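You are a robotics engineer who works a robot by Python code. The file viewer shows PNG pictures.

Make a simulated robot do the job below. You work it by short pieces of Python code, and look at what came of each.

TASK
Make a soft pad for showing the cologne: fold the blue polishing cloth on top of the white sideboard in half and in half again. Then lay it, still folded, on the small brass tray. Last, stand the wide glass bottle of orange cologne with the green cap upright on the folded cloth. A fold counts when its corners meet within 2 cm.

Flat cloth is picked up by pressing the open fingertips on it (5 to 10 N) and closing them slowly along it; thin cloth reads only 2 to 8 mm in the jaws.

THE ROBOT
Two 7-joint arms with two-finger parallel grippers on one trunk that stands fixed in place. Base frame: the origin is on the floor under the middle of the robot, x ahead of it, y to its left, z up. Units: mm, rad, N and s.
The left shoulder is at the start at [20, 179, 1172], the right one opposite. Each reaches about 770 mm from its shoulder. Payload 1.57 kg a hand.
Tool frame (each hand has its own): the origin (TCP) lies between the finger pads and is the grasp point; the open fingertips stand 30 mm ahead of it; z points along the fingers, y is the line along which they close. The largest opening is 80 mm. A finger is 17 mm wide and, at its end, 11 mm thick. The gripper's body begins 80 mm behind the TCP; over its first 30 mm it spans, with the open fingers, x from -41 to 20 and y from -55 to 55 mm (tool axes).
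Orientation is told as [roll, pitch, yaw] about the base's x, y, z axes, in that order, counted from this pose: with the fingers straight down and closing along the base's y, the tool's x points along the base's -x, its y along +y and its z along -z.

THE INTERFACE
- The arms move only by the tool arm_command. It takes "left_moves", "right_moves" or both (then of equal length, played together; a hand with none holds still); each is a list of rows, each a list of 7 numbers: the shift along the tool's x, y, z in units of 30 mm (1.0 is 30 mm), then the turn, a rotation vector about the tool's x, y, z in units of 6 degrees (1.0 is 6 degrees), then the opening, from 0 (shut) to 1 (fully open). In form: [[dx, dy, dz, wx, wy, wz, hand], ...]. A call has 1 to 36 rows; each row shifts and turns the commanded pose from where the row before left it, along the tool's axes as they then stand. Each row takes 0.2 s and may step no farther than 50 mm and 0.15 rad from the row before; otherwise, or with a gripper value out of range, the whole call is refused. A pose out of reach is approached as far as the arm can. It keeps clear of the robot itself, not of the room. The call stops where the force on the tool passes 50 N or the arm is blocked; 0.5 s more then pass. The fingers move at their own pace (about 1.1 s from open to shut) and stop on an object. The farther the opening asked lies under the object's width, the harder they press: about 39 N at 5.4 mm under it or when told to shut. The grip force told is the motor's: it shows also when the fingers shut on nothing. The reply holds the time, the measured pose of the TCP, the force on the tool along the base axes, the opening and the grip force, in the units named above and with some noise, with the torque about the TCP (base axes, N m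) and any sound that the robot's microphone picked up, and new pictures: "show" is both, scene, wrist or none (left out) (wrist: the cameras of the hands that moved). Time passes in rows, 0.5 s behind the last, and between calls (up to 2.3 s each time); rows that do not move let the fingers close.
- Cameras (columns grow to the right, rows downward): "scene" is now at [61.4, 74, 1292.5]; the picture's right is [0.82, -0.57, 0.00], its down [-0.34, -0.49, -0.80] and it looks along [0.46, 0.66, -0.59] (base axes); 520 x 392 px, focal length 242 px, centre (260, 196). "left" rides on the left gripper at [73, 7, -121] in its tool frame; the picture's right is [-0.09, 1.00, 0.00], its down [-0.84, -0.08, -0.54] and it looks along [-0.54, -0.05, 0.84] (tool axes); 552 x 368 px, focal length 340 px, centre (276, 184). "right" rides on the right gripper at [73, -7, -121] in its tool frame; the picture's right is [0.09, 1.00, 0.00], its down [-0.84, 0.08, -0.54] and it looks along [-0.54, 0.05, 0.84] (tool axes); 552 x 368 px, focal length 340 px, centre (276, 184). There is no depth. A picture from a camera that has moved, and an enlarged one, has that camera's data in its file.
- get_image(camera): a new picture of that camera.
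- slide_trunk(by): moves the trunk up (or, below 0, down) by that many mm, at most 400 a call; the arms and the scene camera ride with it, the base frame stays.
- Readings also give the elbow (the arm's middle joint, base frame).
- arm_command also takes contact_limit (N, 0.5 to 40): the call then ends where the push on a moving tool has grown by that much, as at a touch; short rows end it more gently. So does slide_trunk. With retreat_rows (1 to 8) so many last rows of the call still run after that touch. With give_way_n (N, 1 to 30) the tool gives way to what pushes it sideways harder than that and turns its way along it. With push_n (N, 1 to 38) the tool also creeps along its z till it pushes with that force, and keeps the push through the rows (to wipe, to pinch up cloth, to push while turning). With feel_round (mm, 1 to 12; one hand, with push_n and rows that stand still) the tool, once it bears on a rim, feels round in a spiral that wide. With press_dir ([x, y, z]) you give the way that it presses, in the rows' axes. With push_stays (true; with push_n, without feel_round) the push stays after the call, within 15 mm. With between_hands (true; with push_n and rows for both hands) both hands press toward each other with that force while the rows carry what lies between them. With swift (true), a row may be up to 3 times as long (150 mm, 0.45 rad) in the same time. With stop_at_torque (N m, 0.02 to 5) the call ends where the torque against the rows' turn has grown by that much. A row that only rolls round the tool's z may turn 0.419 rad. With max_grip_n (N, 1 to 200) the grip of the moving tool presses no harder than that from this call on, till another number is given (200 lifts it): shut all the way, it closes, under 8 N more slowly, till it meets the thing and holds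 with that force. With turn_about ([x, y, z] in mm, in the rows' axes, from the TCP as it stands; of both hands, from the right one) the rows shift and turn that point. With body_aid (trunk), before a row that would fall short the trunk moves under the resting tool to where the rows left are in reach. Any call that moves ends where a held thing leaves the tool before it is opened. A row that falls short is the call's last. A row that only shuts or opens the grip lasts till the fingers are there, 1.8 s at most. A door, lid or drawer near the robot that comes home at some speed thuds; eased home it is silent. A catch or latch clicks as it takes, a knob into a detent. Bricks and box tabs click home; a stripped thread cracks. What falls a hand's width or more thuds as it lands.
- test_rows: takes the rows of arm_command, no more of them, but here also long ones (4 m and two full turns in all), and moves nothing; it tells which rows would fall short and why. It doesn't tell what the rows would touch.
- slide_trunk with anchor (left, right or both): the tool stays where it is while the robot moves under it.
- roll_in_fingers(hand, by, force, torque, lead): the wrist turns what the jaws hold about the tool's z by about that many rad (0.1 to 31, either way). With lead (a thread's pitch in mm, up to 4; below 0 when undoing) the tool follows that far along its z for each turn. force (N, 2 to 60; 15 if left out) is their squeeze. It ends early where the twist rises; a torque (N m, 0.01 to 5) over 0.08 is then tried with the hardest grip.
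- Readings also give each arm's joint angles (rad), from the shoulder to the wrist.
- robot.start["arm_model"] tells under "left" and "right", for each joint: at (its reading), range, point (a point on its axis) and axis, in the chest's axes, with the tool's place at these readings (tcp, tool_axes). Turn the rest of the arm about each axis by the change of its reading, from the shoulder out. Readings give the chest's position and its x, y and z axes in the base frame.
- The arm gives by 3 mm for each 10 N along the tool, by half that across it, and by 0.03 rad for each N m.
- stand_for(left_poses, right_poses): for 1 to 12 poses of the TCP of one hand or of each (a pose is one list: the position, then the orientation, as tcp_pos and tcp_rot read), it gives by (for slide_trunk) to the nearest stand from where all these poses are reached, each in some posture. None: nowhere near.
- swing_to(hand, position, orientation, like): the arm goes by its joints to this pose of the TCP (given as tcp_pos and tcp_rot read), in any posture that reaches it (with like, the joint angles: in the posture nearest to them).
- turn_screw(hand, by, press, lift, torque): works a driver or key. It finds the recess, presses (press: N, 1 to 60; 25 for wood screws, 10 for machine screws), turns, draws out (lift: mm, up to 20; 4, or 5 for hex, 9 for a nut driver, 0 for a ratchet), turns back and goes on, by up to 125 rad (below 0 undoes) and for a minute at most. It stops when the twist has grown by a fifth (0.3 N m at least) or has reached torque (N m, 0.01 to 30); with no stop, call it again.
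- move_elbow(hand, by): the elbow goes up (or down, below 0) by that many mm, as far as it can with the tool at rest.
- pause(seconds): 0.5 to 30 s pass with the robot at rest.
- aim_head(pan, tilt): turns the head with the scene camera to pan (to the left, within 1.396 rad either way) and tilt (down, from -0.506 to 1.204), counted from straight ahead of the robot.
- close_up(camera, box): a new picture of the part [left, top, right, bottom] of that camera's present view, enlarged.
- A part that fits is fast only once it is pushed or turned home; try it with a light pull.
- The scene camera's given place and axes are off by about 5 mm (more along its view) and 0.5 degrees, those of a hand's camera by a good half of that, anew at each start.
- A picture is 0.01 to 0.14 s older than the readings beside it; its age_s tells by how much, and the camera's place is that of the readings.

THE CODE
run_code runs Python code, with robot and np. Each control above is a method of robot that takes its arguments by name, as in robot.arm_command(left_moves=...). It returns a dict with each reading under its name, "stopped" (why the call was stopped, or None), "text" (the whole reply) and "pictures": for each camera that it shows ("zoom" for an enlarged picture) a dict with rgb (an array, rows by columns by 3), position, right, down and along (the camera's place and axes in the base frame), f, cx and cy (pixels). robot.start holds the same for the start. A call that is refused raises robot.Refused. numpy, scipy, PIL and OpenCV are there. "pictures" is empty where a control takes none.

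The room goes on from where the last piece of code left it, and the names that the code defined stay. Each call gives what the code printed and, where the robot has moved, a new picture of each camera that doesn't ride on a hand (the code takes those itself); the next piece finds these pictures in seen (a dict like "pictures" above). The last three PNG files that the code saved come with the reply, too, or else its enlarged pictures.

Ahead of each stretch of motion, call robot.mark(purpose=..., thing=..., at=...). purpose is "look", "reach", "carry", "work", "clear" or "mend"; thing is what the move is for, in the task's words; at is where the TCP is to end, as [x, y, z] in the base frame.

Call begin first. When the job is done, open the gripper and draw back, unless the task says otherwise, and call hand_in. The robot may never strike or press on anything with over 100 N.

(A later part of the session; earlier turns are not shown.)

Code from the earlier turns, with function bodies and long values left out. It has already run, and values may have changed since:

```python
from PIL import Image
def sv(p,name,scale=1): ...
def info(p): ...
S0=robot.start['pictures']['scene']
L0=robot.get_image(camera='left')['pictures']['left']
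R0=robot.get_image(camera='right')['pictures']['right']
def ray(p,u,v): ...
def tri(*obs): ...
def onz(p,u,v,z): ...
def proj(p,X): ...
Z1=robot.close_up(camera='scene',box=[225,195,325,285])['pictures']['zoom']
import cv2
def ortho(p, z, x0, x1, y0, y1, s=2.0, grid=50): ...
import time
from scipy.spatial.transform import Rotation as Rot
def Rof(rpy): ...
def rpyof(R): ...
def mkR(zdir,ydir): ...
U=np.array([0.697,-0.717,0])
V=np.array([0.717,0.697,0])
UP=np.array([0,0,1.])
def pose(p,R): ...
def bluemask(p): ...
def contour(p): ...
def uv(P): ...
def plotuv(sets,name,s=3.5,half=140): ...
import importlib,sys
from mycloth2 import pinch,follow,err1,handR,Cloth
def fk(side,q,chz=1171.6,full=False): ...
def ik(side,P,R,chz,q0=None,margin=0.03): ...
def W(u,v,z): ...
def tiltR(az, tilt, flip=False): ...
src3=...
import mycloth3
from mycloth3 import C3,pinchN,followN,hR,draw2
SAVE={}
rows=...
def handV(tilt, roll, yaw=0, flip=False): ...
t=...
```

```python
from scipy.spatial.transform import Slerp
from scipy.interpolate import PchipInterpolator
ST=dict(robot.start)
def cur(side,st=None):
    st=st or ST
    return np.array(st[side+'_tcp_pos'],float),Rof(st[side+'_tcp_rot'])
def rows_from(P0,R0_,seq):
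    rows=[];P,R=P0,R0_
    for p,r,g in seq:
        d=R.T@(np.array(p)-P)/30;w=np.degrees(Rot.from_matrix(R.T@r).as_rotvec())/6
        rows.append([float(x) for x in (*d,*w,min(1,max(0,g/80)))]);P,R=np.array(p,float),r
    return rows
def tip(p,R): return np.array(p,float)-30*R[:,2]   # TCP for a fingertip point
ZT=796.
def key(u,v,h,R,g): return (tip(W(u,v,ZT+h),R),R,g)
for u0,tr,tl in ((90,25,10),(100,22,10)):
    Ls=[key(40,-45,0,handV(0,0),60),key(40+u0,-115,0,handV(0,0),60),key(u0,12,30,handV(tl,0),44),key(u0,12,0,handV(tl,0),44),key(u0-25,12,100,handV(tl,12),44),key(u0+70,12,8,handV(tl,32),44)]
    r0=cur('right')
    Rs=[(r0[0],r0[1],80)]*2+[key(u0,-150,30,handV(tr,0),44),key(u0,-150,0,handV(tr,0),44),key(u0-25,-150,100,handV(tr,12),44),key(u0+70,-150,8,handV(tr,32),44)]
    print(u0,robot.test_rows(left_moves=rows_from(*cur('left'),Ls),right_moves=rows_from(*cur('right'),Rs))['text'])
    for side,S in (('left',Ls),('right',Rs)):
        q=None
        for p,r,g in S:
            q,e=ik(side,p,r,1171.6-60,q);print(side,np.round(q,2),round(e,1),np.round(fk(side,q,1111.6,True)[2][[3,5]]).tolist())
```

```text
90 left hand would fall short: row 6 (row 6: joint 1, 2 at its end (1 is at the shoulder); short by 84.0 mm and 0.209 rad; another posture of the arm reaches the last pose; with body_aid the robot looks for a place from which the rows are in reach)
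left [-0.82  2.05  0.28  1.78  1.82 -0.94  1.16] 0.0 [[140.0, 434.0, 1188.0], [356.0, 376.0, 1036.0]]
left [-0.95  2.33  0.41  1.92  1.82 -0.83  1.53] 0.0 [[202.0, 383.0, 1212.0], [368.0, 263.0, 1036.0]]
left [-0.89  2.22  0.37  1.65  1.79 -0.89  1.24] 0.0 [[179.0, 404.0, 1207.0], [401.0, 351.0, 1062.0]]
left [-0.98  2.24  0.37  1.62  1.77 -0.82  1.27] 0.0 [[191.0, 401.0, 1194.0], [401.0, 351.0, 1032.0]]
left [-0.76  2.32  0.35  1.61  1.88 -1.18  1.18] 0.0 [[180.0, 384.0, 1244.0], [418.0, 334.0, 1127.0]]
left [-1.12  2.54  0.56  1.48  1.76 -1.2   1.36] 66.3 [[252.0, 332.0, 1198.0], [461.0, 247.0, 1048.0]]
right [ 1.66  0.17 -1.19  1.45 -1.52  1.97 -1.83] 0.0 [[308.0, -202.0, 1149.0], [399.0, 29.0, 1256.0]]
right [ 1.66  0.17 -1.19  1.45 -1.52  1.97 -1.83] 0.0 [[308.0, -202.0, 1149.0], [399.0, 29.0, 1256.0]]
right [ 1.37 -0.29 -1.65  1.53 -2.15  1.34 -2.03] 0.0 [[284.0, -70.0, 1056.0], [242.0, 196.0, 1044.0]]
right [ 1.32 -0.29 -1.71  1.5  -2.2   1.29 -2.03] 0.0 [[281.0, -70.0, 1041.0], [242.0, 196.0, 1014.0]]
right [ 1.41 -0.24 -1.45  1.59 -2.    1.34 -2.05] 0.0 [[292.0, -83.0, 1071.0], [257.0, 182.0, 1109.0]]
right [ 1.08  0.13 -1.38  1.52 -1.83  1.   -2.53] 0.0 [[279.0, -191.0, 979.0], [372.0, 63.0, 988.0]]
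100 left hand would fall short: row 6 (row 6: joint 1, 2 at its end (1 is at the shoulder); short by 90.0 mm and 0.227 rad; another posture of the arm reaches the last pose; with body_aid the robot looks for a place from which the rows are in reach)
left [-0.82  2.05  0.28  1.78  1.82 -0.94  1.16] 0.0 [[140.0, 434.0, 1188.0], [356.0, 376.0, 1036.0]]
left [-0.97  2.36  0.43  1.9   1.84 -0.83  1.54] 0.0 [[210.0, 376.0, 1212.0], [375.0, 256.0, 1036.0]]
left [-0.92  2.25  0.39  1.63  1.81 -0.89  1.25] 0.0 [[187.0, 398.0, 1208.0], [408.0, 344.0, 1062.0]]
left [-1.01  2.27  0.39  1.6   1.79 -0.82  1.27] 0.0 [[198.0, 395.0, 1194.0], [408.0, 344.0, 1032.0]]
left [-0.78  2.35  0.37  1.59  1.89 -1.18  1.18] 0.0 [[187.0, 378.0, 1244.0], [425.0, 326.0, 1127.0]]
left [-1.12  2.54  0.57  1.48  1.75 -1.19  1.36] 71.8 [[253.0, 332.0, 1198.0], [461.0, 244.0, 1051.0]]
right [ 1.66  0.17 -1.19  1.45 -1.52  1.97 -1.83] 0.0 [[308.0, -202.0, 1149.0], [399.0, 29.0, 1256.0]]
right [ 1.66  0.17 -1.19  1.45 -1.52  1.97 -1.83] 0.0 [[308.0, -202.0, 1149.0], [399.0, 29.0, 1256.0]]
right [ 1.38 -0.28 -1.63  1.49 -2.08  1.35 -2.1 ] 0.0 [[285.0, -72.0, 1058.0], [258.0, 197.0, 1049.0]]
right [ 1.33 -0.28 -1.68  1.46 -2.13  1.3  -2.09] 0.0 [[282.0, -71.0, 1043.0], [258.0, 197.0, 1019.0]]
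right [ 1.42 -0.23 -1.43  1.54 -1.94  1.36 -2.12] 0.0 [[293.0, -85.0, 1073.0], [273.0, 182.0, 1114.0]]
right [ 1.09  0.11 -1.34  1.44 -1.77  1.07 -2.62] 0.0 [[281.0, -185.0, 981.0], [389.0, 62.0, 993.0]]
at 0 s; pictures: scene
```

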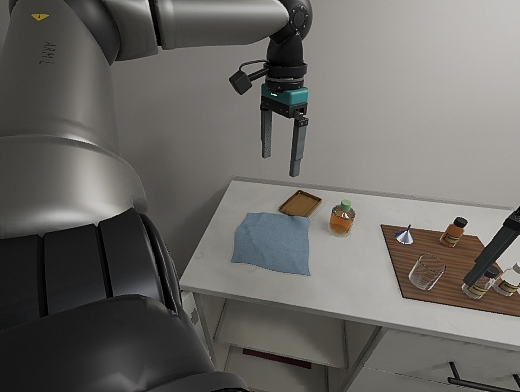

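```python
def handY(azy,lean=0,tilt=0):
    # closing axis (tool y) level toward azimuth azy; lean: fingers lean toward +y direction; tilt: fingers lean toward tool -x
    y=np.array([np.cos(np.radians(azy)),np.sin(np.radians(azy)),0]);R=mkR(-UP,y)
    return R@Rot.from_euler('x',-lean,degrees=True).as_matrix()@Rot.from_euler('y',-tilt,degrees=True).as_matrix()
print(handY(44,30)[:,2],handY(134,0,20)[:,2])
u0=90;tl=8
Ls=[key(40,-45,40,handV(0,0),60),key(40+u0,-115,0,handV(0,0),60),key(u0,12,0,handV(tl,0),44),key(u0-25,12,100,handV(tl,12),44),key(u0+70,12,8,handV(tl,32),44),
    key(125,-68,0,handY(44),50),key(125,-30,100,handY(44,10),50),key(125,-130,10,handY(44,35),50),
    (tip([565,517,900],handY(18,30)),handY(18,30),0),(tip([470,487,812],handY(18,40)),handY(18,40),0),
    (np.array([541,361,835.]),tiltR(20,50),0),(np.array([520,503,845.]),tiltR(35,50),0)]
for chz in (1171.6,1091.6):
  q=np.array([1.2,0.6,-1.2,1.6,1.7,-1.0,0.5])
  for p,r,g in Ls:
    q,e=ik('left',p,r,chz,q);print(np.round(q,2),round(e,1),np.round(fk('left',q,chz,True)[2][[3,5]]).tolist())
  print()
```

```text
[ 0.3596699   0.34732919 -0.8660254 ] [ 0.2460287   0.23758716 -0.93969262]
[ 1.1   1.34 -1.35  1.75  1.43 -1.36  1.19] 0.0 [[104.0, 456.0, 1136.0], [356.0, 376.0, 1076.0]]
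[ 1.06  1.09 -1.39  1.84  1.27 -1.37  1.53] 0.0 [[160.0, 424.0, 1098.0], [368.0, 263.0, 1036.0]]
[ 1.09  1.12 -1.38  1.5   1.25 -1.26  1.19] 0.0 [[157.0, 428.0, 1106.0], [407.0, 357.0, 1034.0]]
[ 1.31  1.11 -1.36  1.56  1.25 -1.69  1.18] 0.0 [[169.0, 428.0, 1138.0], [424.0, 339.0, 1128.0]]
[ 1.26  0.35 -1.56  0.6   1.08 -1.69  1.02] 0.0 [[288.0, 253.0, 1086.0], [544.0, 216.0, 1006.0]]
[ 1.17  1.08 -1.49  1.66  1.35 -1.31 -0.2 ] 0.0 [[169.0, 422.0, 1110.0], [398.0, 299.0, 1036.0]]
[ 1.35  1.14 -1.42  1.78  1.3  -1.51 -0.16] 0.0 [[162.0, 432.0, 1144.0], [396.0, 297.0, 1132.0]]
[ 1.01  0.99 -1.64  2.26  0.46 -1.69  0.56] 0.0 [[172.0, 408.0, 1073.0], [255.0, 160.0, 1003.0]]
[ 1.21  1.   -1.14  0.88  1.25 -1.03 -1.39] 0.0 [[190.0, 411.0, 1120.0], [451.0, 480.0, 1108.0]]
[ 0.76  1.37 -1.23  1.56  0.8  -0.57 -0.62] 0.0 [[83.0, 459.0, 1118.0], [323.0, 439.0, 996.0]]
[ 0.51  0.88 -0.71  1.54  0.26 -0.92  1.04] 0.0 [[136.0, 391.0, 1007.0], [390.0, 306.0, 970.0]]
[ 0.51  1.   -0.63  1.33  0.35 -0.84  1.06] 0.0 [[123.0, 414.0, 1033.0], [388.0, 411.0, 980.0]]

[ 1.24  1.38 -1.25  1.81  1.51 -1.59  1.19] 0.0 [[99.0, 460.0, 1074.0], [356.0, 376.0, 1076.0]]
[ 1.19  1.14 -1.3   1.94  1.4  -1.56  1.55] 0.0 [[158.0, 432.0, 1045.0], [368.0, 263.0, 1036.0]]
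[ 1.22  1.18 -1.3   1.6   1.31 -1.46  1.19] 0.0 [[150.0, 437.0, 1052.0], [407.0, 357.0, 1034.0]]
[ 1.46  1.11 -1.29  1.56  1.3  -1.89  1.15] 0.0 [[173.0, 427.0, 1082.0], [424.0, 339.0, 1128.0]]
[ 1.39  0.48 -1.52  0.85  1.1  -1.88  1.07] 0.0 [[286.0, 288.0, 1044.0], [544.0, 216.0, 1006.0]]
[ 1.29  1.13 -1.39  1.75  1.44 -1.51 -0.19] 0.0 [[163.0, 431.0, 1055.0], [398.0, 299.0, 1036.0]]
[ 1.49  1.14 -1.32  1.78  1.4  -1.71 -0.19] 0.0 [[166.0, 432.0, 1086.0], [396.0, 297.0, 1132.0]]
[ 1.18  1.05 -1.54  2.41  0.69 -1.83  0.51] 0.0 [[176.0, 417.0, 1028.0], [255.0, 160.0, 1003.0]]
[ 1.4   1.03 -1.15  0.92  1.24 -1.21 -1.39] 0.0 [[191.0, 415.0, 1073.0], [451.0, 480.0, 1108.0]]
[ 1.08  1.49 -1.37  1.7   0.98 -0.73 -0.75] 0.0 [[66.0, 467.0, 1073.0], [323.0, 439.0, 996.0]]
[ 0.84  1.07 -1.02  1.71  0.46 -1.03  1.15] 0.0 [[148.0, 424.0, 996.0], [390.0, 306.0, 970.0]]
[ 0.81  1.2  -0.94  1.49  0.55 -0.95  1.13] 0.0 [[122.0, 442.0, 1017.0], [388.0, 411.0, 980.0]]
at 0 s; pictures: none, as the robot has not moved
```

```python
Ph,Rh,_=key(40,-45,55,handV(0,0),60)
q1,e=ik('left',Ph,Rh,1171.6,np.array([1.1,1.3,-1.3,1.75,1.43,-1.36,1.19]));print(q1,e)
q0=np.array(ST['left_joint angles'])
for a in np.linspace(0,1,11):
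    p,r,pts=fk('left',q0+(q1-q0)*a,full=True);print(round(a,1),np.round(p),np.round(r[:,2],2),np.round(pts[3]))
```

```text
[ 1.10547715  1.35301135 -1.30154655  1.77129341  1.43681326 -1.40841284
  1.18732744] 2.659014579071366e-05
0.0 [ 342.  408. 1080.] [-0. -0. -1.] [  74.  445. 1280.]
0.1 [ 329.  432. 1062.] [ 0.01 -0.   -1.  ] [  58.  453. 1266.]
0.2 [ 318.  449. 1040.] [ 0.01 -0.01 -1.  ] [  45.  460. 1249.]
0.3 [ 310.  458. 1016.] [ 0.01 -0.03 -1.  ] [  37.  465. 1231.]
0.4 [306. 459. 990.] [ 0.01 -0.04 -1.  ] [  35.  468. 1212.]
0.5 [306. 454. 964.] [ 0.   -0.06 -1.  ] [  36.  470. 1193.]
0.6 [311. 443. 941.] [-0.01 -0.07 -1.  ] [  43.  470. 1175.]
0.7 [319. 428. 920.] [-0.01 -0.07 -1.  ] [  53.  469. 1161.]
0.8 [329. 411. 903.] [-0.01 -0.06 -1.  ] [  67.  466. 1149.]
0.9 [342. 393. 890.] [-0.01 -0.04 -1.  ] [  84.  462. 1141.]
1.0 [356. 376. 881.] [ 0. -0. -1.] [ 102.  457. 1138.]
at 0 s; pictures: none, as the robot has not moved
```

```python
def upd(r,quiet=False):
    global ST
    for k,v in r.items():
        if k not in('pictures',): ST[k]=v
    if not quiet:
        print('t',r.get('time'),'stopped',r.get('stopped'),'chest',r.get('chest position'))
        for s in('left','right'):
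            if s+'_tcp_pos' in r:
                P,R=cur(s,r);tp=P+30*R[:,2]
                print(s,'tcp',np.round(P,1),'rot',r[s+'_tcp_rot'],'tip uvh',np.round([*uv(tp),tp[2]-ZT],1),'F',r[s+'_wrist_force'],'gap',r[s+'_finger_gap'],'grip',r[s+'_gripper_force'],'q',r[s+'_joint angles'])
    return r
Ph,Rh,_=key(40,-45,35,handV(0,0),60)
q1,e=ik('left',Ph,Rh,1171.6,q1)
robot.mark(purpose='reach',thing='blue polishing cloth',at=[float(x) for x in key(40,-45,0,Rh,0)[0]])
r=upd(robot.swing_to(hand='left',position=[float(x) for x in Ph],orientation=[float(x) for x in rpyof(Rh)],like=[float(x) for x in q1]))
L1=robot.get_image(camera='left')['pictures']['left'];sv(L1,'l.png',1.8)
```

```text
t 3.2 stopped None chest [-1.0, -0.5, 1174.4]
left tcp [356.4 375.2 860.2] rot [0.001, 0.001, 0.769] tip uvh [ 41.1 -45.   34.2] F [0.6, -0.3, 0.3] gap 79.8 grip 0.1 q [1.0, 1.332, -1.248, 1.749, 1.401, -1.367, 1.182]
right tcp [ 398.5   29.8 1045.8] rot [0.001, 0.001, 0.001] tip uvh [ 318.  -255.5  219.8] F [0.5, -0.4, 0.5] gap 80.0 grip 0.1 q [1.543, 0.206, -1.257, 1.545, -1.607, 1.88, -1.813]
at 3 s; pictures: scene, l.png
```

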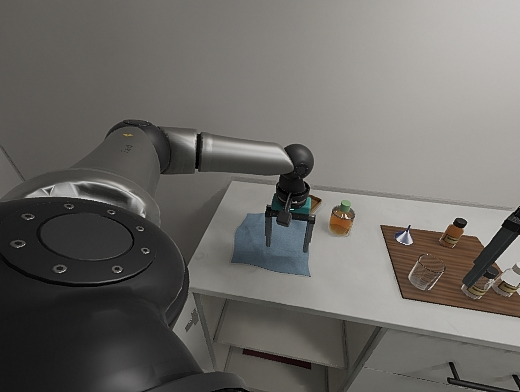

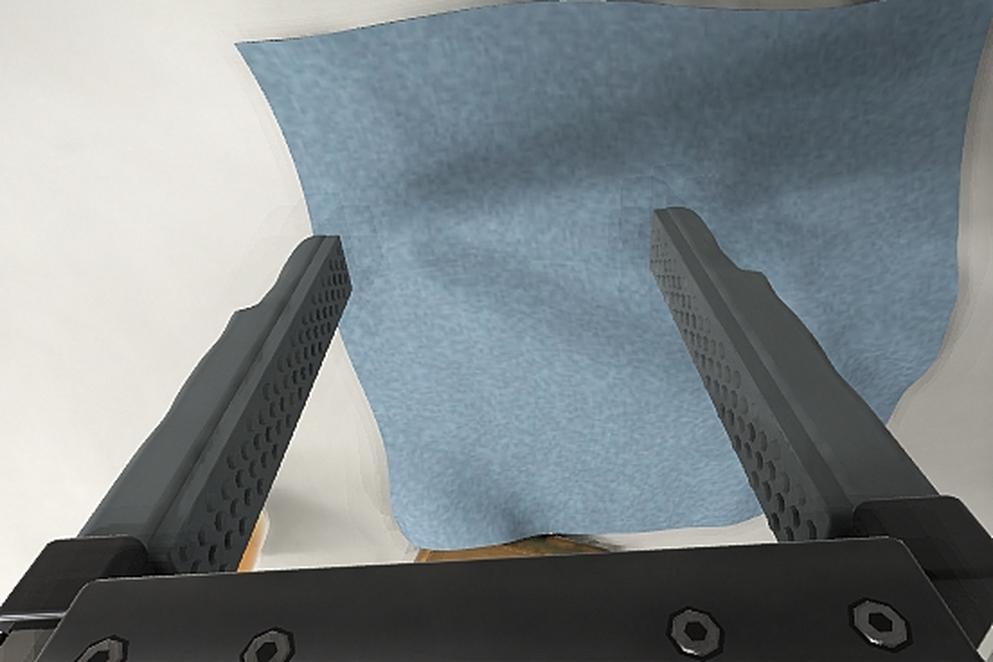

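```python
def interp(keys,n,ease=True,knots=None):
    Ps=np.array([k[0] for k in keys],float);Rs=Rot.from_matrix([k[1] for k in keys]);gs=np.array([k[2] for k in keys],float)
    if knots is None: knots=seglen(keys)
    s=np.r_[0,np.cumsum(knots)];s=s/s[-1]
    a=np.arange(1,n+1)/n
    if ease: a=0.45*a+0.55*(a*a*(3-2*a))
    a=np.clip(a,0,1)
    f=PchipInterpolator(s,Ps);rv=PchipInterpolator(s,(Rs*Rs[0].inv()).as_rotvec())
    return [(f(x),(Rot.from_rotvec(rv(x))*Rs[0]).as_matrix(),float(np.interp(x,s,gs))) for x in a]
def seglen(keys):
    return np.array([max(np.linalg.norm(np.array(b[0])-a[0]),250*Rot.from_matrix(a[1].T@b[1]).magnitude(),1e-3) for a,b in zip(keys[:-1],keys[1:])])
GAP={'left':80.,'right':80.}
def plan(left=None,right=None,step=25,n=None,ease=True):
    ks={}
    for s,k in(('left',left),('right',right)):
        if k is not None: ks[s]=[(*cur(s),GAP[s])]+list(k)
    same=len(set(len(k) for k in ks.values()))==1
    kn=np.max([seglen(k) for k in ks.values()],0) if same else None
    if n is None: n=int(max(2,np.ceil(max((kn if same else seglen(k)).sum() for k in ks.values())/step)))
    return {s+'_moves':rows_from(k[0][0],k[0][1],interp(k,n,ease,kn)) for s,k in ks.items()}
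def send(mv,quiet=False,**kw):
    r=robot.arm_command(**mv,**kw)
    for s in('left','right'):
        if s+'_moves' in mv: GAP[s]=mv[s+'_moves'][-1][6]*80
    return upd(r,quiet)
Rv=handV(0,0)
r=send(plan(left=[key(40,-45,10,Rv,60)],n=2))
r=send(plan(left=[key(40,-45,-6,Rv,60)],n=6,ease=False),contact_limit=3)
print(r['text'])
```

```text
t 4.1 stopped None chest [-0.9, -0.5, 1174.4]
left tcp [355.2 375.8 836.7] rot [0.001, 0.001, 0.769] tip uvh [ 39.8 -45.4  10.7] F [0.2, -0.7, -0.3] gap 60.0 grip 0.1 q [0.956, 1.312, -1.264, 1.719, 1.377, -1.309, 1.178]
right tcp [ 398.6   29.6 1045.7] rot [0.001, 0.001, 0.001] tip uvh [ 318.3 -255.6  219.7] F [0.4, -0.2, 0.9] gap 80.0 grip 0.1 q [1.543, 0.208, -1.257, 1.545, -1.607, 1.88, -1.813]
t 5.3 stopped stopped in row 4 (left hand): the force on the tool changed by as much as was asked; the commanded pose now lies on the row's line, as far along as the tool got chest [-1.0, -0.6, 1174.3]
left tcp [356.  376.1 830.6] rot [0.001, 0.001, 0.769] tip uvh [ 40.1 -44.6   4.6] F [-0.3, 0.2, 2.0] gap 60.0 grip 0.1 q [0.946, 1.302, -1.267, 1.705, 1.37, -1.297, 1.176]
right tcp [ 398.6   29.6 1045.7] rot [0.001, 0.001, 0.001] tip uvh [ 318.3 -255.6  219.7] F [0.2, -0.4, 0.3] gap 80.0 grip 0.0 q [1.543, 0.208, -1.257, 1.545, -1.607, 1.88, -1.813]
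time: 5.3
left_tcp_pos: [356.0, 376.1, 830.6]
left_tcp_rot: [0.001, 0.001, 0.769]
left_wrist_force: [-0.3, 0.2, 2.0]
left_wrist_torque: [0.01, 0.05, 0.01]
left_finger_gap: 60.0
left_gripper_force: 0.1
left_joint angles: [0.946, 1.302, -1.267, 1.705, 1.37, -1.297, 1.176]
left_elbow: [109.1, 456.4, 1119.3]
right_tcp_pos: [398.6, 29.6, 1045.7]
right_tcp_rot: [0.001, 0.001, 0.001]
right_wrist_force: [0.2, -0.4, 0.3]
right_wrist_torque: [0.03, 0.0, 0.01]
right_finger_gap: 80.0
right_gripper_force: 0.0
right_joint angles: [1.543, 0.208, -1.257, 1.545, -1.607, 1.88, -1.813]
right_elbow: [311.5, -213.2, 1171.5]
left joints allow a turn about the tool's z of: [4.189, -1.745]
trunk travel left (down, up): [-227.0, 343.0]
chest position: [-1.0, -0.6, 1174.3]
chest axes: [[1.0, 0.0, 0.0001], [0.0, 1.0, 0.0001], [-0.0001, -0.0001, 1.0]]
head pan, tilt: [0.963, 0.637]
stopped in row 4 (left hand): the force on the tool changed by as much as was asked; the commanded pose now lies on the row's line, as far along as the tool got
at 5 s; pictures: scene
```

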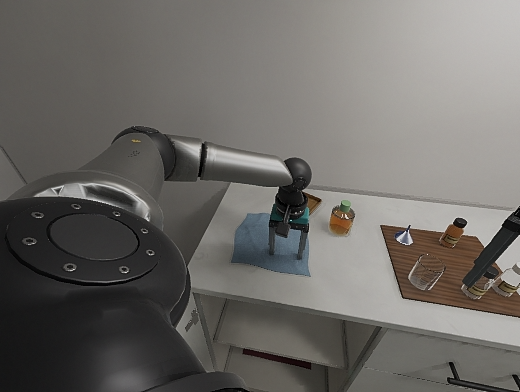

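```python
h=4.6
ks=[key(58,-85,h,Rv,60),key(92,-108,h,Rv,60),key(136,-113,h,Rv,60)]
robot.mark(purpose='work',thing='blue polishing cloth',at=[float(x) for x in ks[-1][0]])
r=send(plan(left=ks,step=12),push_n=4)
L1=robot.get_image(camera='left')['pictures']['left'];sv(L1,'l.png',1.8)
Z=robot.close_up(camera='scene',box=[225,195,365,310])['pictures']['zoom'];sv(Z,'z.png',2)
```

```text
t 8.0 stopped None chest [-1.2, -0.6, 1174.4]
left tcp [373.3 260.8 832.3] rot [0.0, -0.004, 0.778] tip uvh [ 134.9 -112.5    6.3] F [-0.1, 0.4, 4.7] gap 60.0 grip 0.0 q [0.97, 1.063, -1.26, 1.834, 1.239, -1.431, 1.527]
right tcp [ 398.4   29.6 1045.9] rot [0.001, 0.001, 0.001] tip uvh [ 318.1 -255.7  219.9] F [0.1, 0.0, 0.2] gap 80.0 grip 0.0 q [1.543, 0.208, -1.257, 1.545, -1.607, 1.88, -1.813]
at 8 s; pictures: scene, l.png, z.png
```

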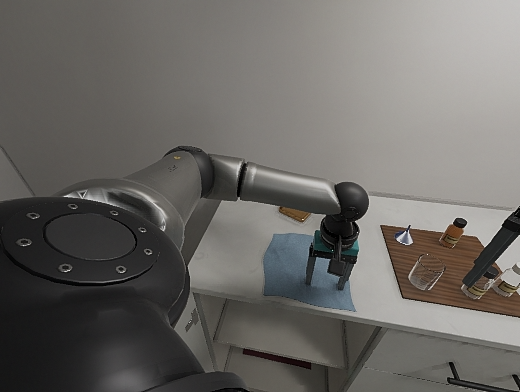

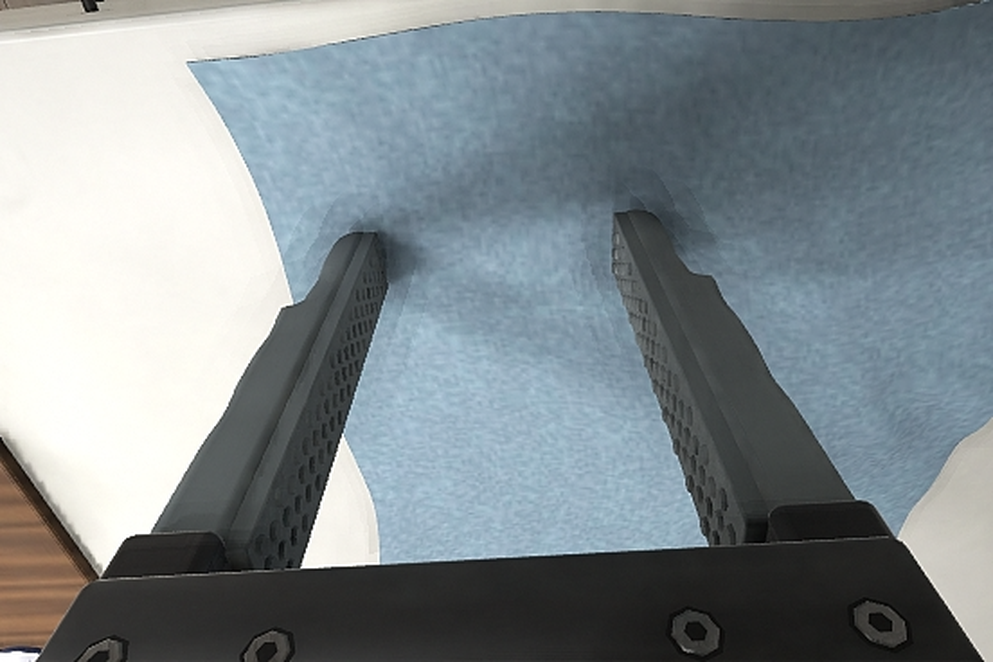

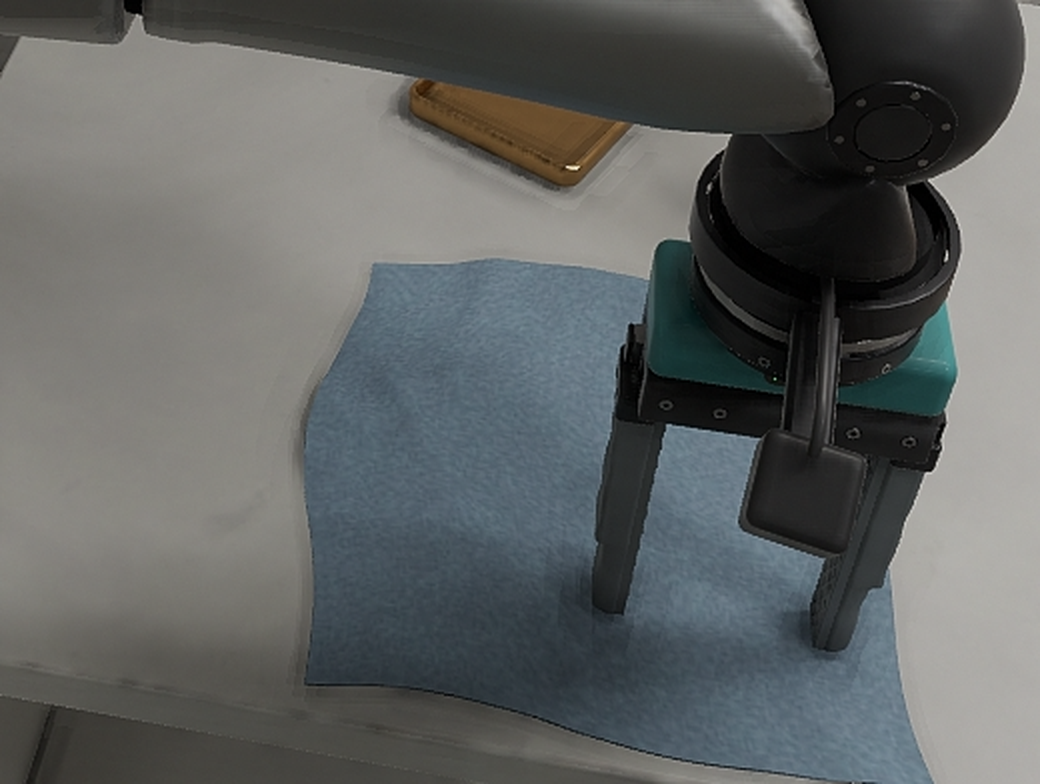

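```python
def cont_uv(p,z=800):
    cs,_=cv2.findContours(bluemask(p),cv2.RETR_EXTERNAL,cv2.CHAIN_APPROX_NONE)
    c=np.vstack([k[:,0,:] for k in cs])+0.5
    return uv(np.array([onz(p,u,v,z) for u,v in c]))
def plot2(sets,name,u0,v0,half=140,s=3.5):
    im=np.full((int(2*half*s),int(2*half*s),3),255,np.uint8)
    for g in range(-400,401,20):
        col=(150,150,150) if g%100==0 else (225,225,225)
        k=int((g-u0+half)*s);cv2.line(im,(k,0),(k,im.shape[0]),col,1);cv2.putText(im,str(g),(k+2,12),0,0.4,(0,0,0),1)
        k=int((half-(g-v0))*s);cv2.line(im,(0,k),(im.shape[1],k),col,1);cv2.putText(im,str(g),(2,k-2),0,0.4,(0,0,0),1)
    for P,col in sets:
        for q in P: cv2.circle(im,(int((q[0]-u0+half)*s),int((half-q[1]+v0)*s)),1,col,-1)
    Image.fromarray(im).save(name)
R1=robot.get_image(camera='right')['pictures']['right'];sv(R1,'r.png',1.8)
Z=robot.close_up(camera='scene',box=[250,215,380,320])['pictures']['zoom']
old=cont_uv(Z1)+np.array([94.8,-67.9])
plot2([(old,(200,200,0)),(cont_uv(Z),(255,0,0)),(cont_uv(L1),(0,0,255)),(cont_uv(R1),(0,160,0))],'c.png',95,-70)
```

```text
at 8 s; pictures: r.png, c.png
```

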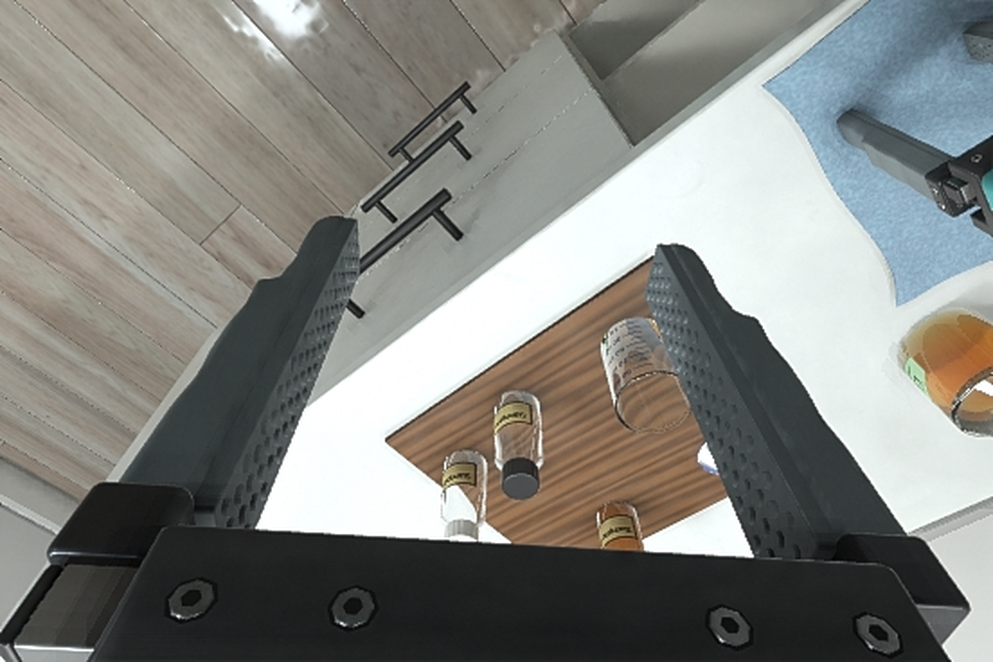

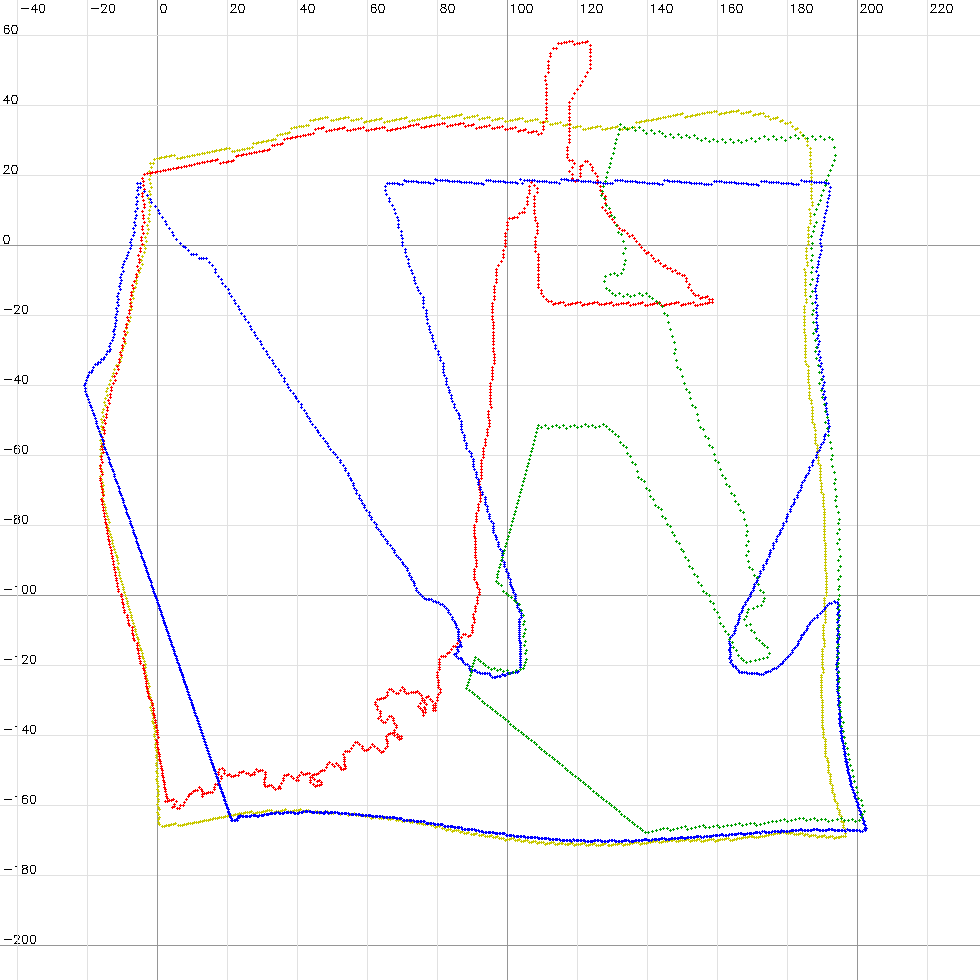

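```python
RL=handV(8,0,2);RR=handV(24,0,2)
Lk=[key(131,-100,26,handV(1,0,0.5),56),key(104,-15,36,handV(6,0,1.5),48),key(93.5,14,24,RL,48)]
Rm=(Rot.from_rotvec(0.45*Rot.from_matrix(RR@cur('right')[1].T).as_rotvec()).as_matrix()@cur('right')[1])
Rm2=(Rot.from_rotvec(0.85*Rot.from_matrix(RR@cur('right')[1].T).as_rotvec()).as_matrix()@cur('right')[1])
Rk=[key(235,-215,150,Rm,70),key(130,-165,60,Rm2,50),key(99.5,-148,26,RR,48)]
mv=plan(left=Lk,right=Rk,step=24)
print(len(mv['left_moves']),robot.test_rows(**mv)['text'])
```

```text
13 every row is in reach
at 8 s; pictures: scene
```

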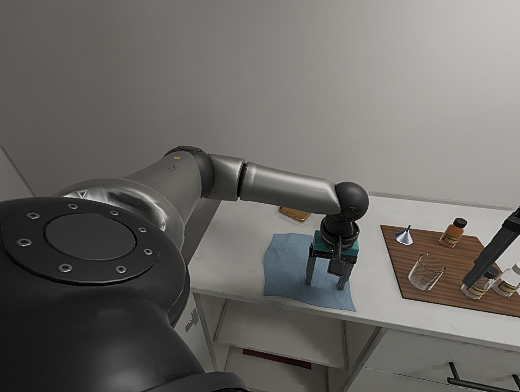

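```python
Lk[0]=key(134,-110,28,handV(1,0,0.5),60)
mv=plan(left=Lk,right=Rk,step=24)
robot.mark(purpose='reach',thing='blue polishing cloth',at=[float(x) for x in key(93.5,14,4,RL,0)[0]])
r=send(mv)
def look(box=None,l=True,rr=True):
    global L1,R1,Z
    if l: L1=robot.get_image(camera='left')['pictures']['left'];sv(L1,'l.png',1.8)
    if rr: R1=robot.get_image(camera='right')['pictures']['right'];sv(R1,'r.png',1.8)
    if box: Z=robot.close_up(camera='scene',box=box)['pictures']['zoom'];sv(Z,'z.png',2)
look([245,205,385,320])
```

```text
t 11.2 stopped None chest [0.2, -0.2, 1173.8]
left tcp [433.2 374.5 846.9] rot [0.003, -0.136, 0.8] tip uvh [94.9 13.7 21.2] F [0.1, -0.1, 0.5] gap 48.3 grip 0.0 q [1.049, 1.105, -1.243, 1.51, 1.222, -1.365, 1.21]
right tcp [316.9 250.6 847. ] rot [-0.003, -0.416, 0.805] tip uvh [ 102.6 -148.    23.6] F [0.4, 0.4, 0.2] gap 47.9 grip 0.0 q [1.307, -0.276, -1.801, 1.44, -2.178, 1.168, -2.072]
at 11 s; pictures: scene, l.png, r.png, z.png
```

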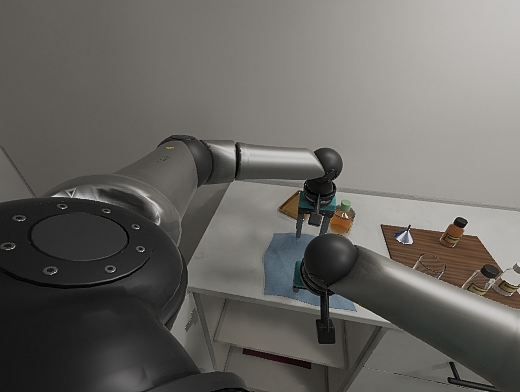

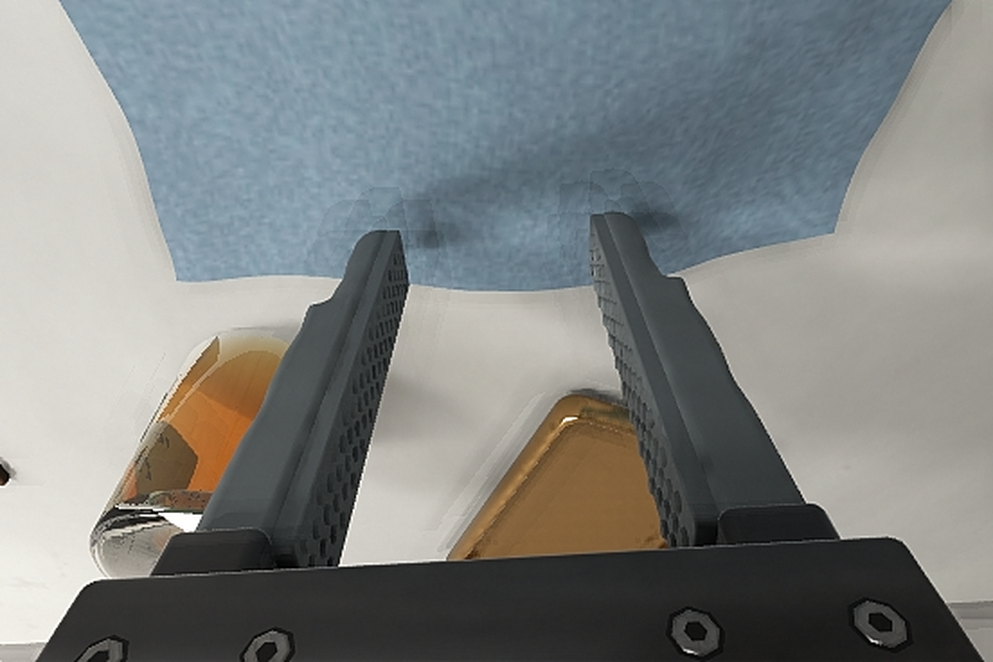

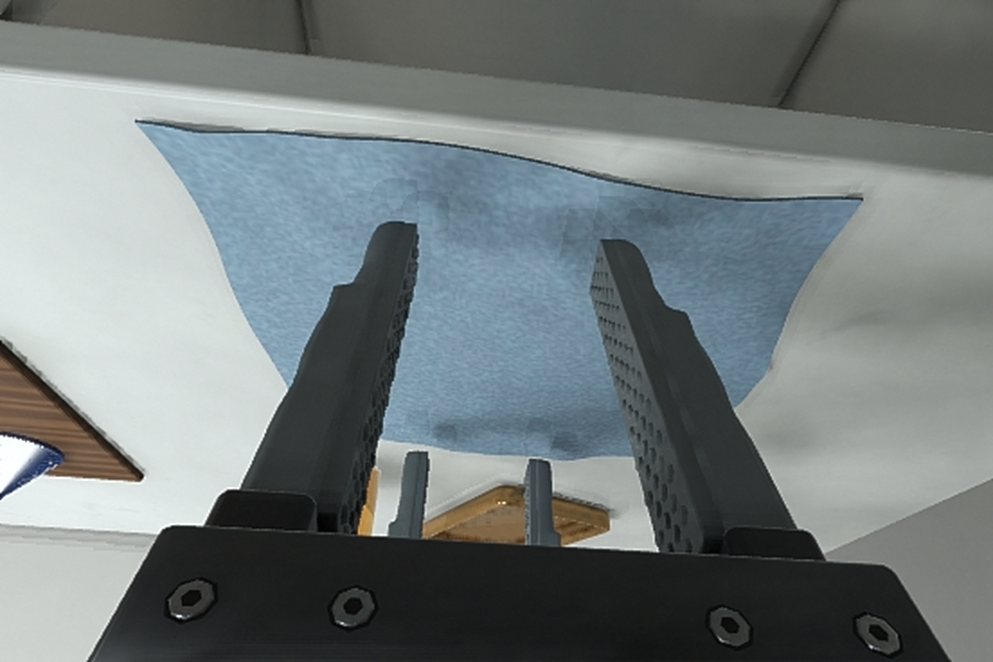

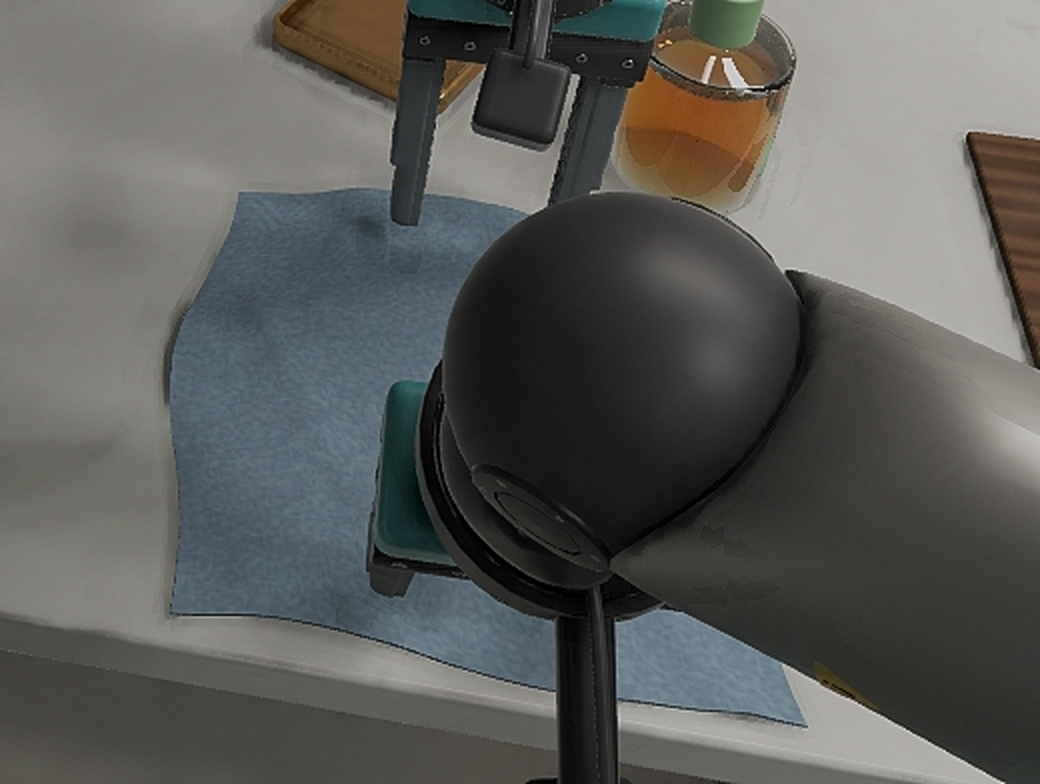

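```python
def puv(p,x,y,s=1.8,z=800): return np.round(uv(onz(p,x/s,y/s,z)),1)
for z in (798,801):
    a,b=puv(L1,177,281,z=z),puv(L1,835,233,z=z);c,d_=puv(R1,135,121,z=z),puv(R1,863,199,z=z)
    print(z,'FR',a,'FL',b,'mid',(a+b)/2,'NR',c,'NL',d_,'mid',(c+d_)/2)
print(tri((R1,863/1.8,199/1.8),(Z,171/2,613/2)),tri((R1,135/1.8,121/1.8),(Z,807/2,726/2)),tri((L1,835/1.8,233/1.8),(Z,239/2,192/2)))
# check of the cameras against the fingertips
for s,p in(('left',L1),('right',R1)):
    P,R=cur(s)
    print(s,[np.round(proj(p,P+R@np.array([x,y*24.,30]))*1.8).tolist() for x in(8.5,-8.5) for y in(-1,1)])
plot2([(cont_uv(Z),(255,0,0)),(cont_uv(L1),(0,0,255)),(cont_uv(R1),(0,160,0))],'c.png',95,-70)
```

```text
798 FR [196.8  28.7] FL [-8.9 25.2] mid [93.95 26.95] NR [ 201.3 -160.5] NL [   0.7 -163.9] mid [ 101.  -162.2]
801 FR [194.8  26.7] FL [-7.  23.2] mid [93.9  24.95] NR [ 199.3 -163.2] NL [   3.3 -166.5] mid [ 101.3  -164.85]
(array([241.3, 316.8, 800. ]), [2.0, 2.0]) (array([372.2, 175.6, 808.8]), [2.7, 2.7]) (array([371.4, 453.1, 803.3]), [1.6, 1.6])
left [[402.0, 235.0], [581.0, 220.0], [413.0, 290.0], [582.0, 277.0]]
right [[411.0, 218.0], [590.0, 234.0], [409.0, 275.0], [579.0, 289.0]]
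at 11 s; pictures: c.png
```

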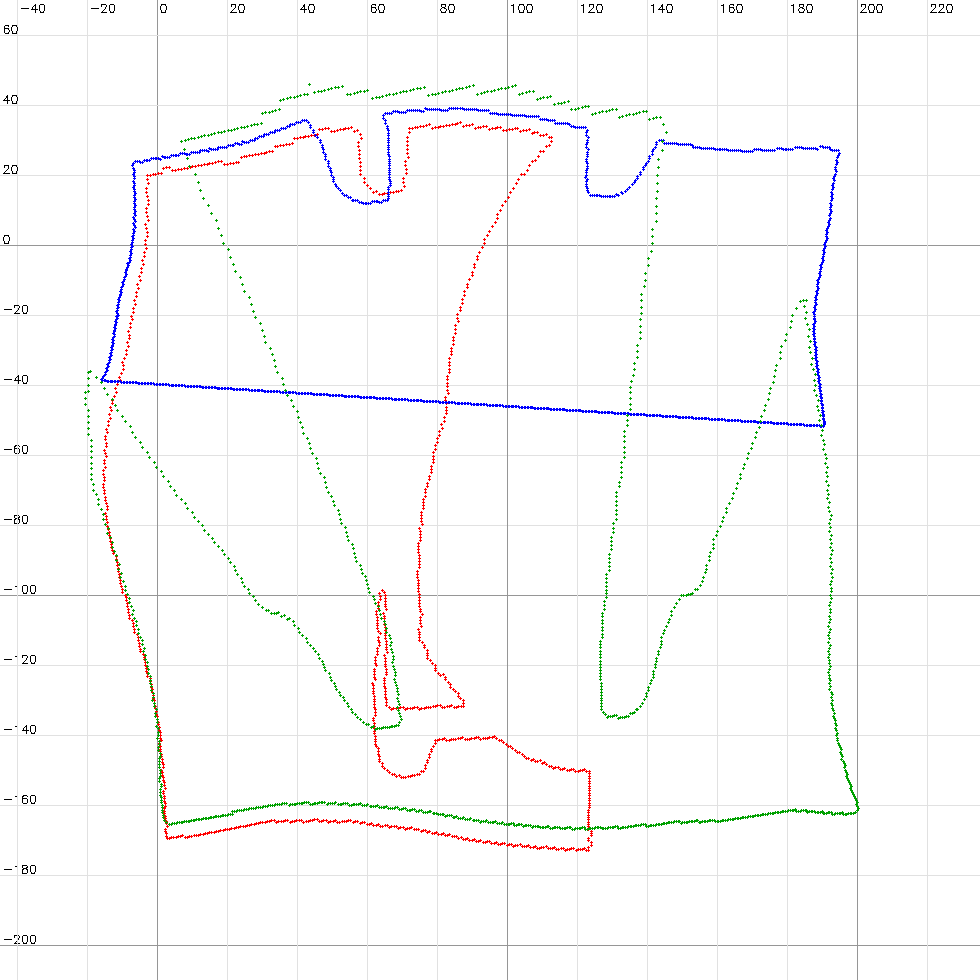

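```python
r=send(plan(left=[key(94,12,10,RL,48)],right=[key(101,-146,12.5,RR,48)],n=2))
st=[[0,0,0,0,0,0,48/80]]*4
r=send(dict(left_moves=st,right_moves=st),push_n=7)
print(r['text'][-400:])
look()
```

```text
t 12.0 stopped None chest [0.1, -0.3, 1173.8]
left tcp [431.3 373.2 835.2] rot [-0.006, -0.137, 0.813] tip uvh [94.7 11.5  9.5] F [-0.4, 0.9, -0.2] gap 48.3 grip 0.0 q [1.023, 1.107, -1.246, 1.511, 1.213, -1.332, 1.225]
right tcp [316.3 253.6 837.1] rot [-0.005, -0.419, 0.807] tip uvh [ 100.  -146.3   13.7] F [0.5, 0.3, 0.3] gap 47.9 grip 0.1 q [1.286, -0.29, -1.819, 1.407, -2.19, 1.148, -2.075]
t 13.2 stopped None chest [-1.4, -1.1, 1172.0]
left tcp [433.5 375.3 831.5] rot [-0.004, -0.139, 0.811] tip uvh [94.7 14.5  5.8] F [-0.7, 0.1, 7.0] gap 48.3 grip 0.1 q [1.018, 1.096, -1.248, 1.494, 1.206, -1.325, 1.22]
right tcp [320.4 257.8 831.5] rot [0.002, -0.426, 0.807] tip uvh [  99.7 -140.2    8.2] F [0.0, -2.0, 8.9] gap 47.9 grip 0.0 q [1.274, -0.298, -1.826, 1.374, -2.196, 1.122, -2.091]
0.298, -1.826, 1.374, -2.196, 1.122, -2.091]
right_elbow: [277.1, -66.5, 1084.6]
left joints allow a turn about the tool's z of: [4.189, -1.745]
right joints allow a turn about the tool's z of: [1.92, -1.047]
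trunk travel left (down, up): [-227.0, 343.0]
chest position: [-1.4, -1.1, 1172.0]
chest axes: [[1.0, 0.0, 0.0008], [0.0, 1.0, 0.0008], [-0.0008, -0.0008, 1.0]]
head pan, tilt: [0.963, 0.637]
at 13 s; pictures: scene, l.png, r.png
```

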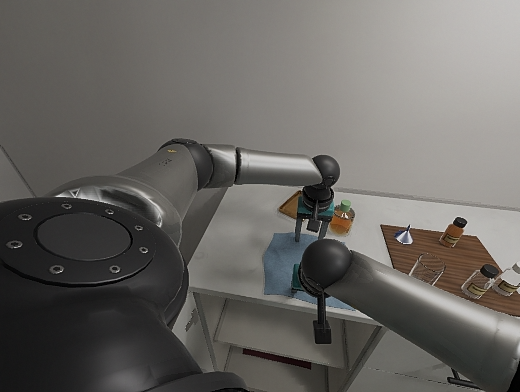

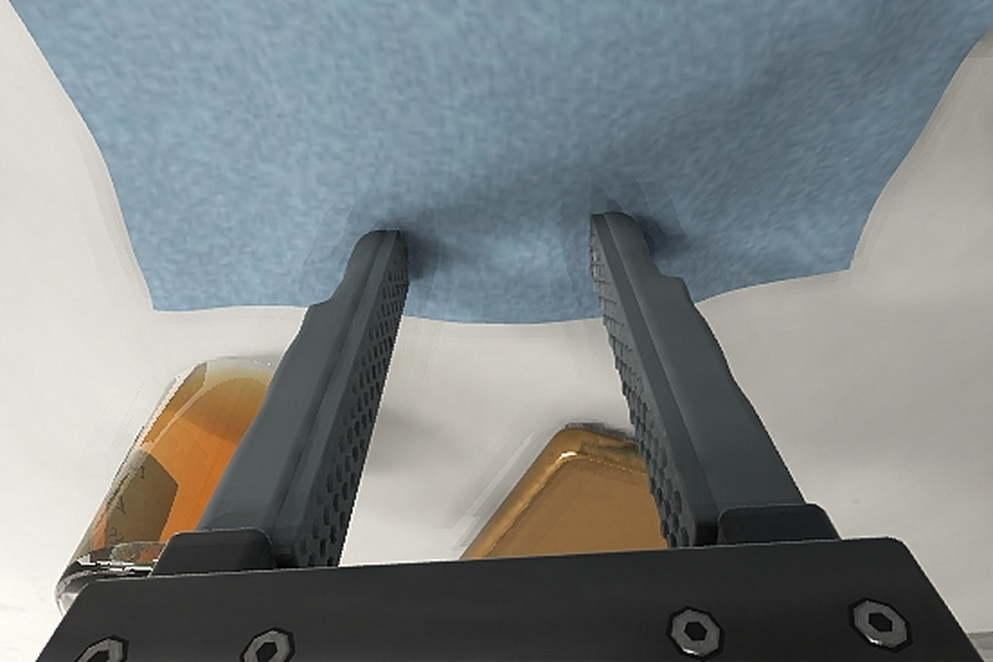

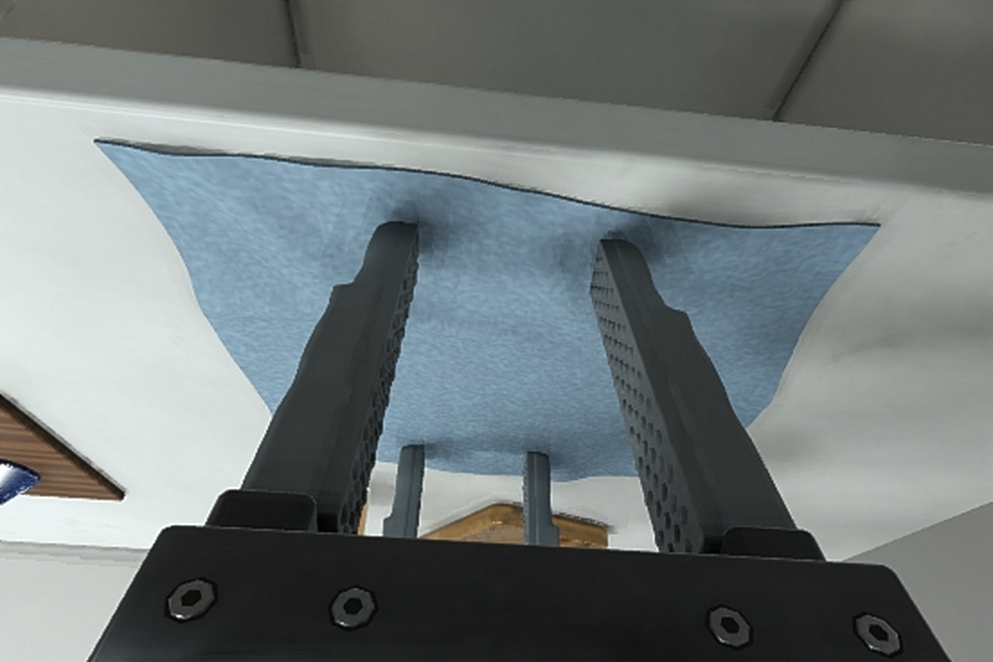

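```python
robot.mark(purpose='work',thing='blue polishing cloth',at=[float(x) for x in cur('left')[0]])
cl=[[0,0,0,0,0,0,g/80] for g in range(44,-1,-4)]+[[0,0,0,0,0,0,0]]
r=send(dict(left_moves=cl,right_moves=cl),push_n=7)
look([245,205,385,320])
```

```text
t 22.3 stopped None chest [-1.3, -0.9, 1171.8]
left tcp [432.7 375.4 832.3] rot [-0.011, -0.148, 0.813] tip uvh [94.3 14.3  6.6] F [-1.0, 0.0, 7.0] gap 2.3 grip 25.3 q [1.012, 1.101, -1.244, 1.503, 1.199, -1.318, 1.225]
right tcp [320.4 257.6 831.2] rot [0.003, -0.427, 0.809] tip uvh [  99.8 -140.3    7.9] F [1.2, 0.4, 7.4] gap 2.3 grip 21.3 q [1.276, -0.298, -1.827, 1.374, -2.196, 1.117, -2.091]
at 22 s; pictures: scene, l.png, r.png, z.png
```

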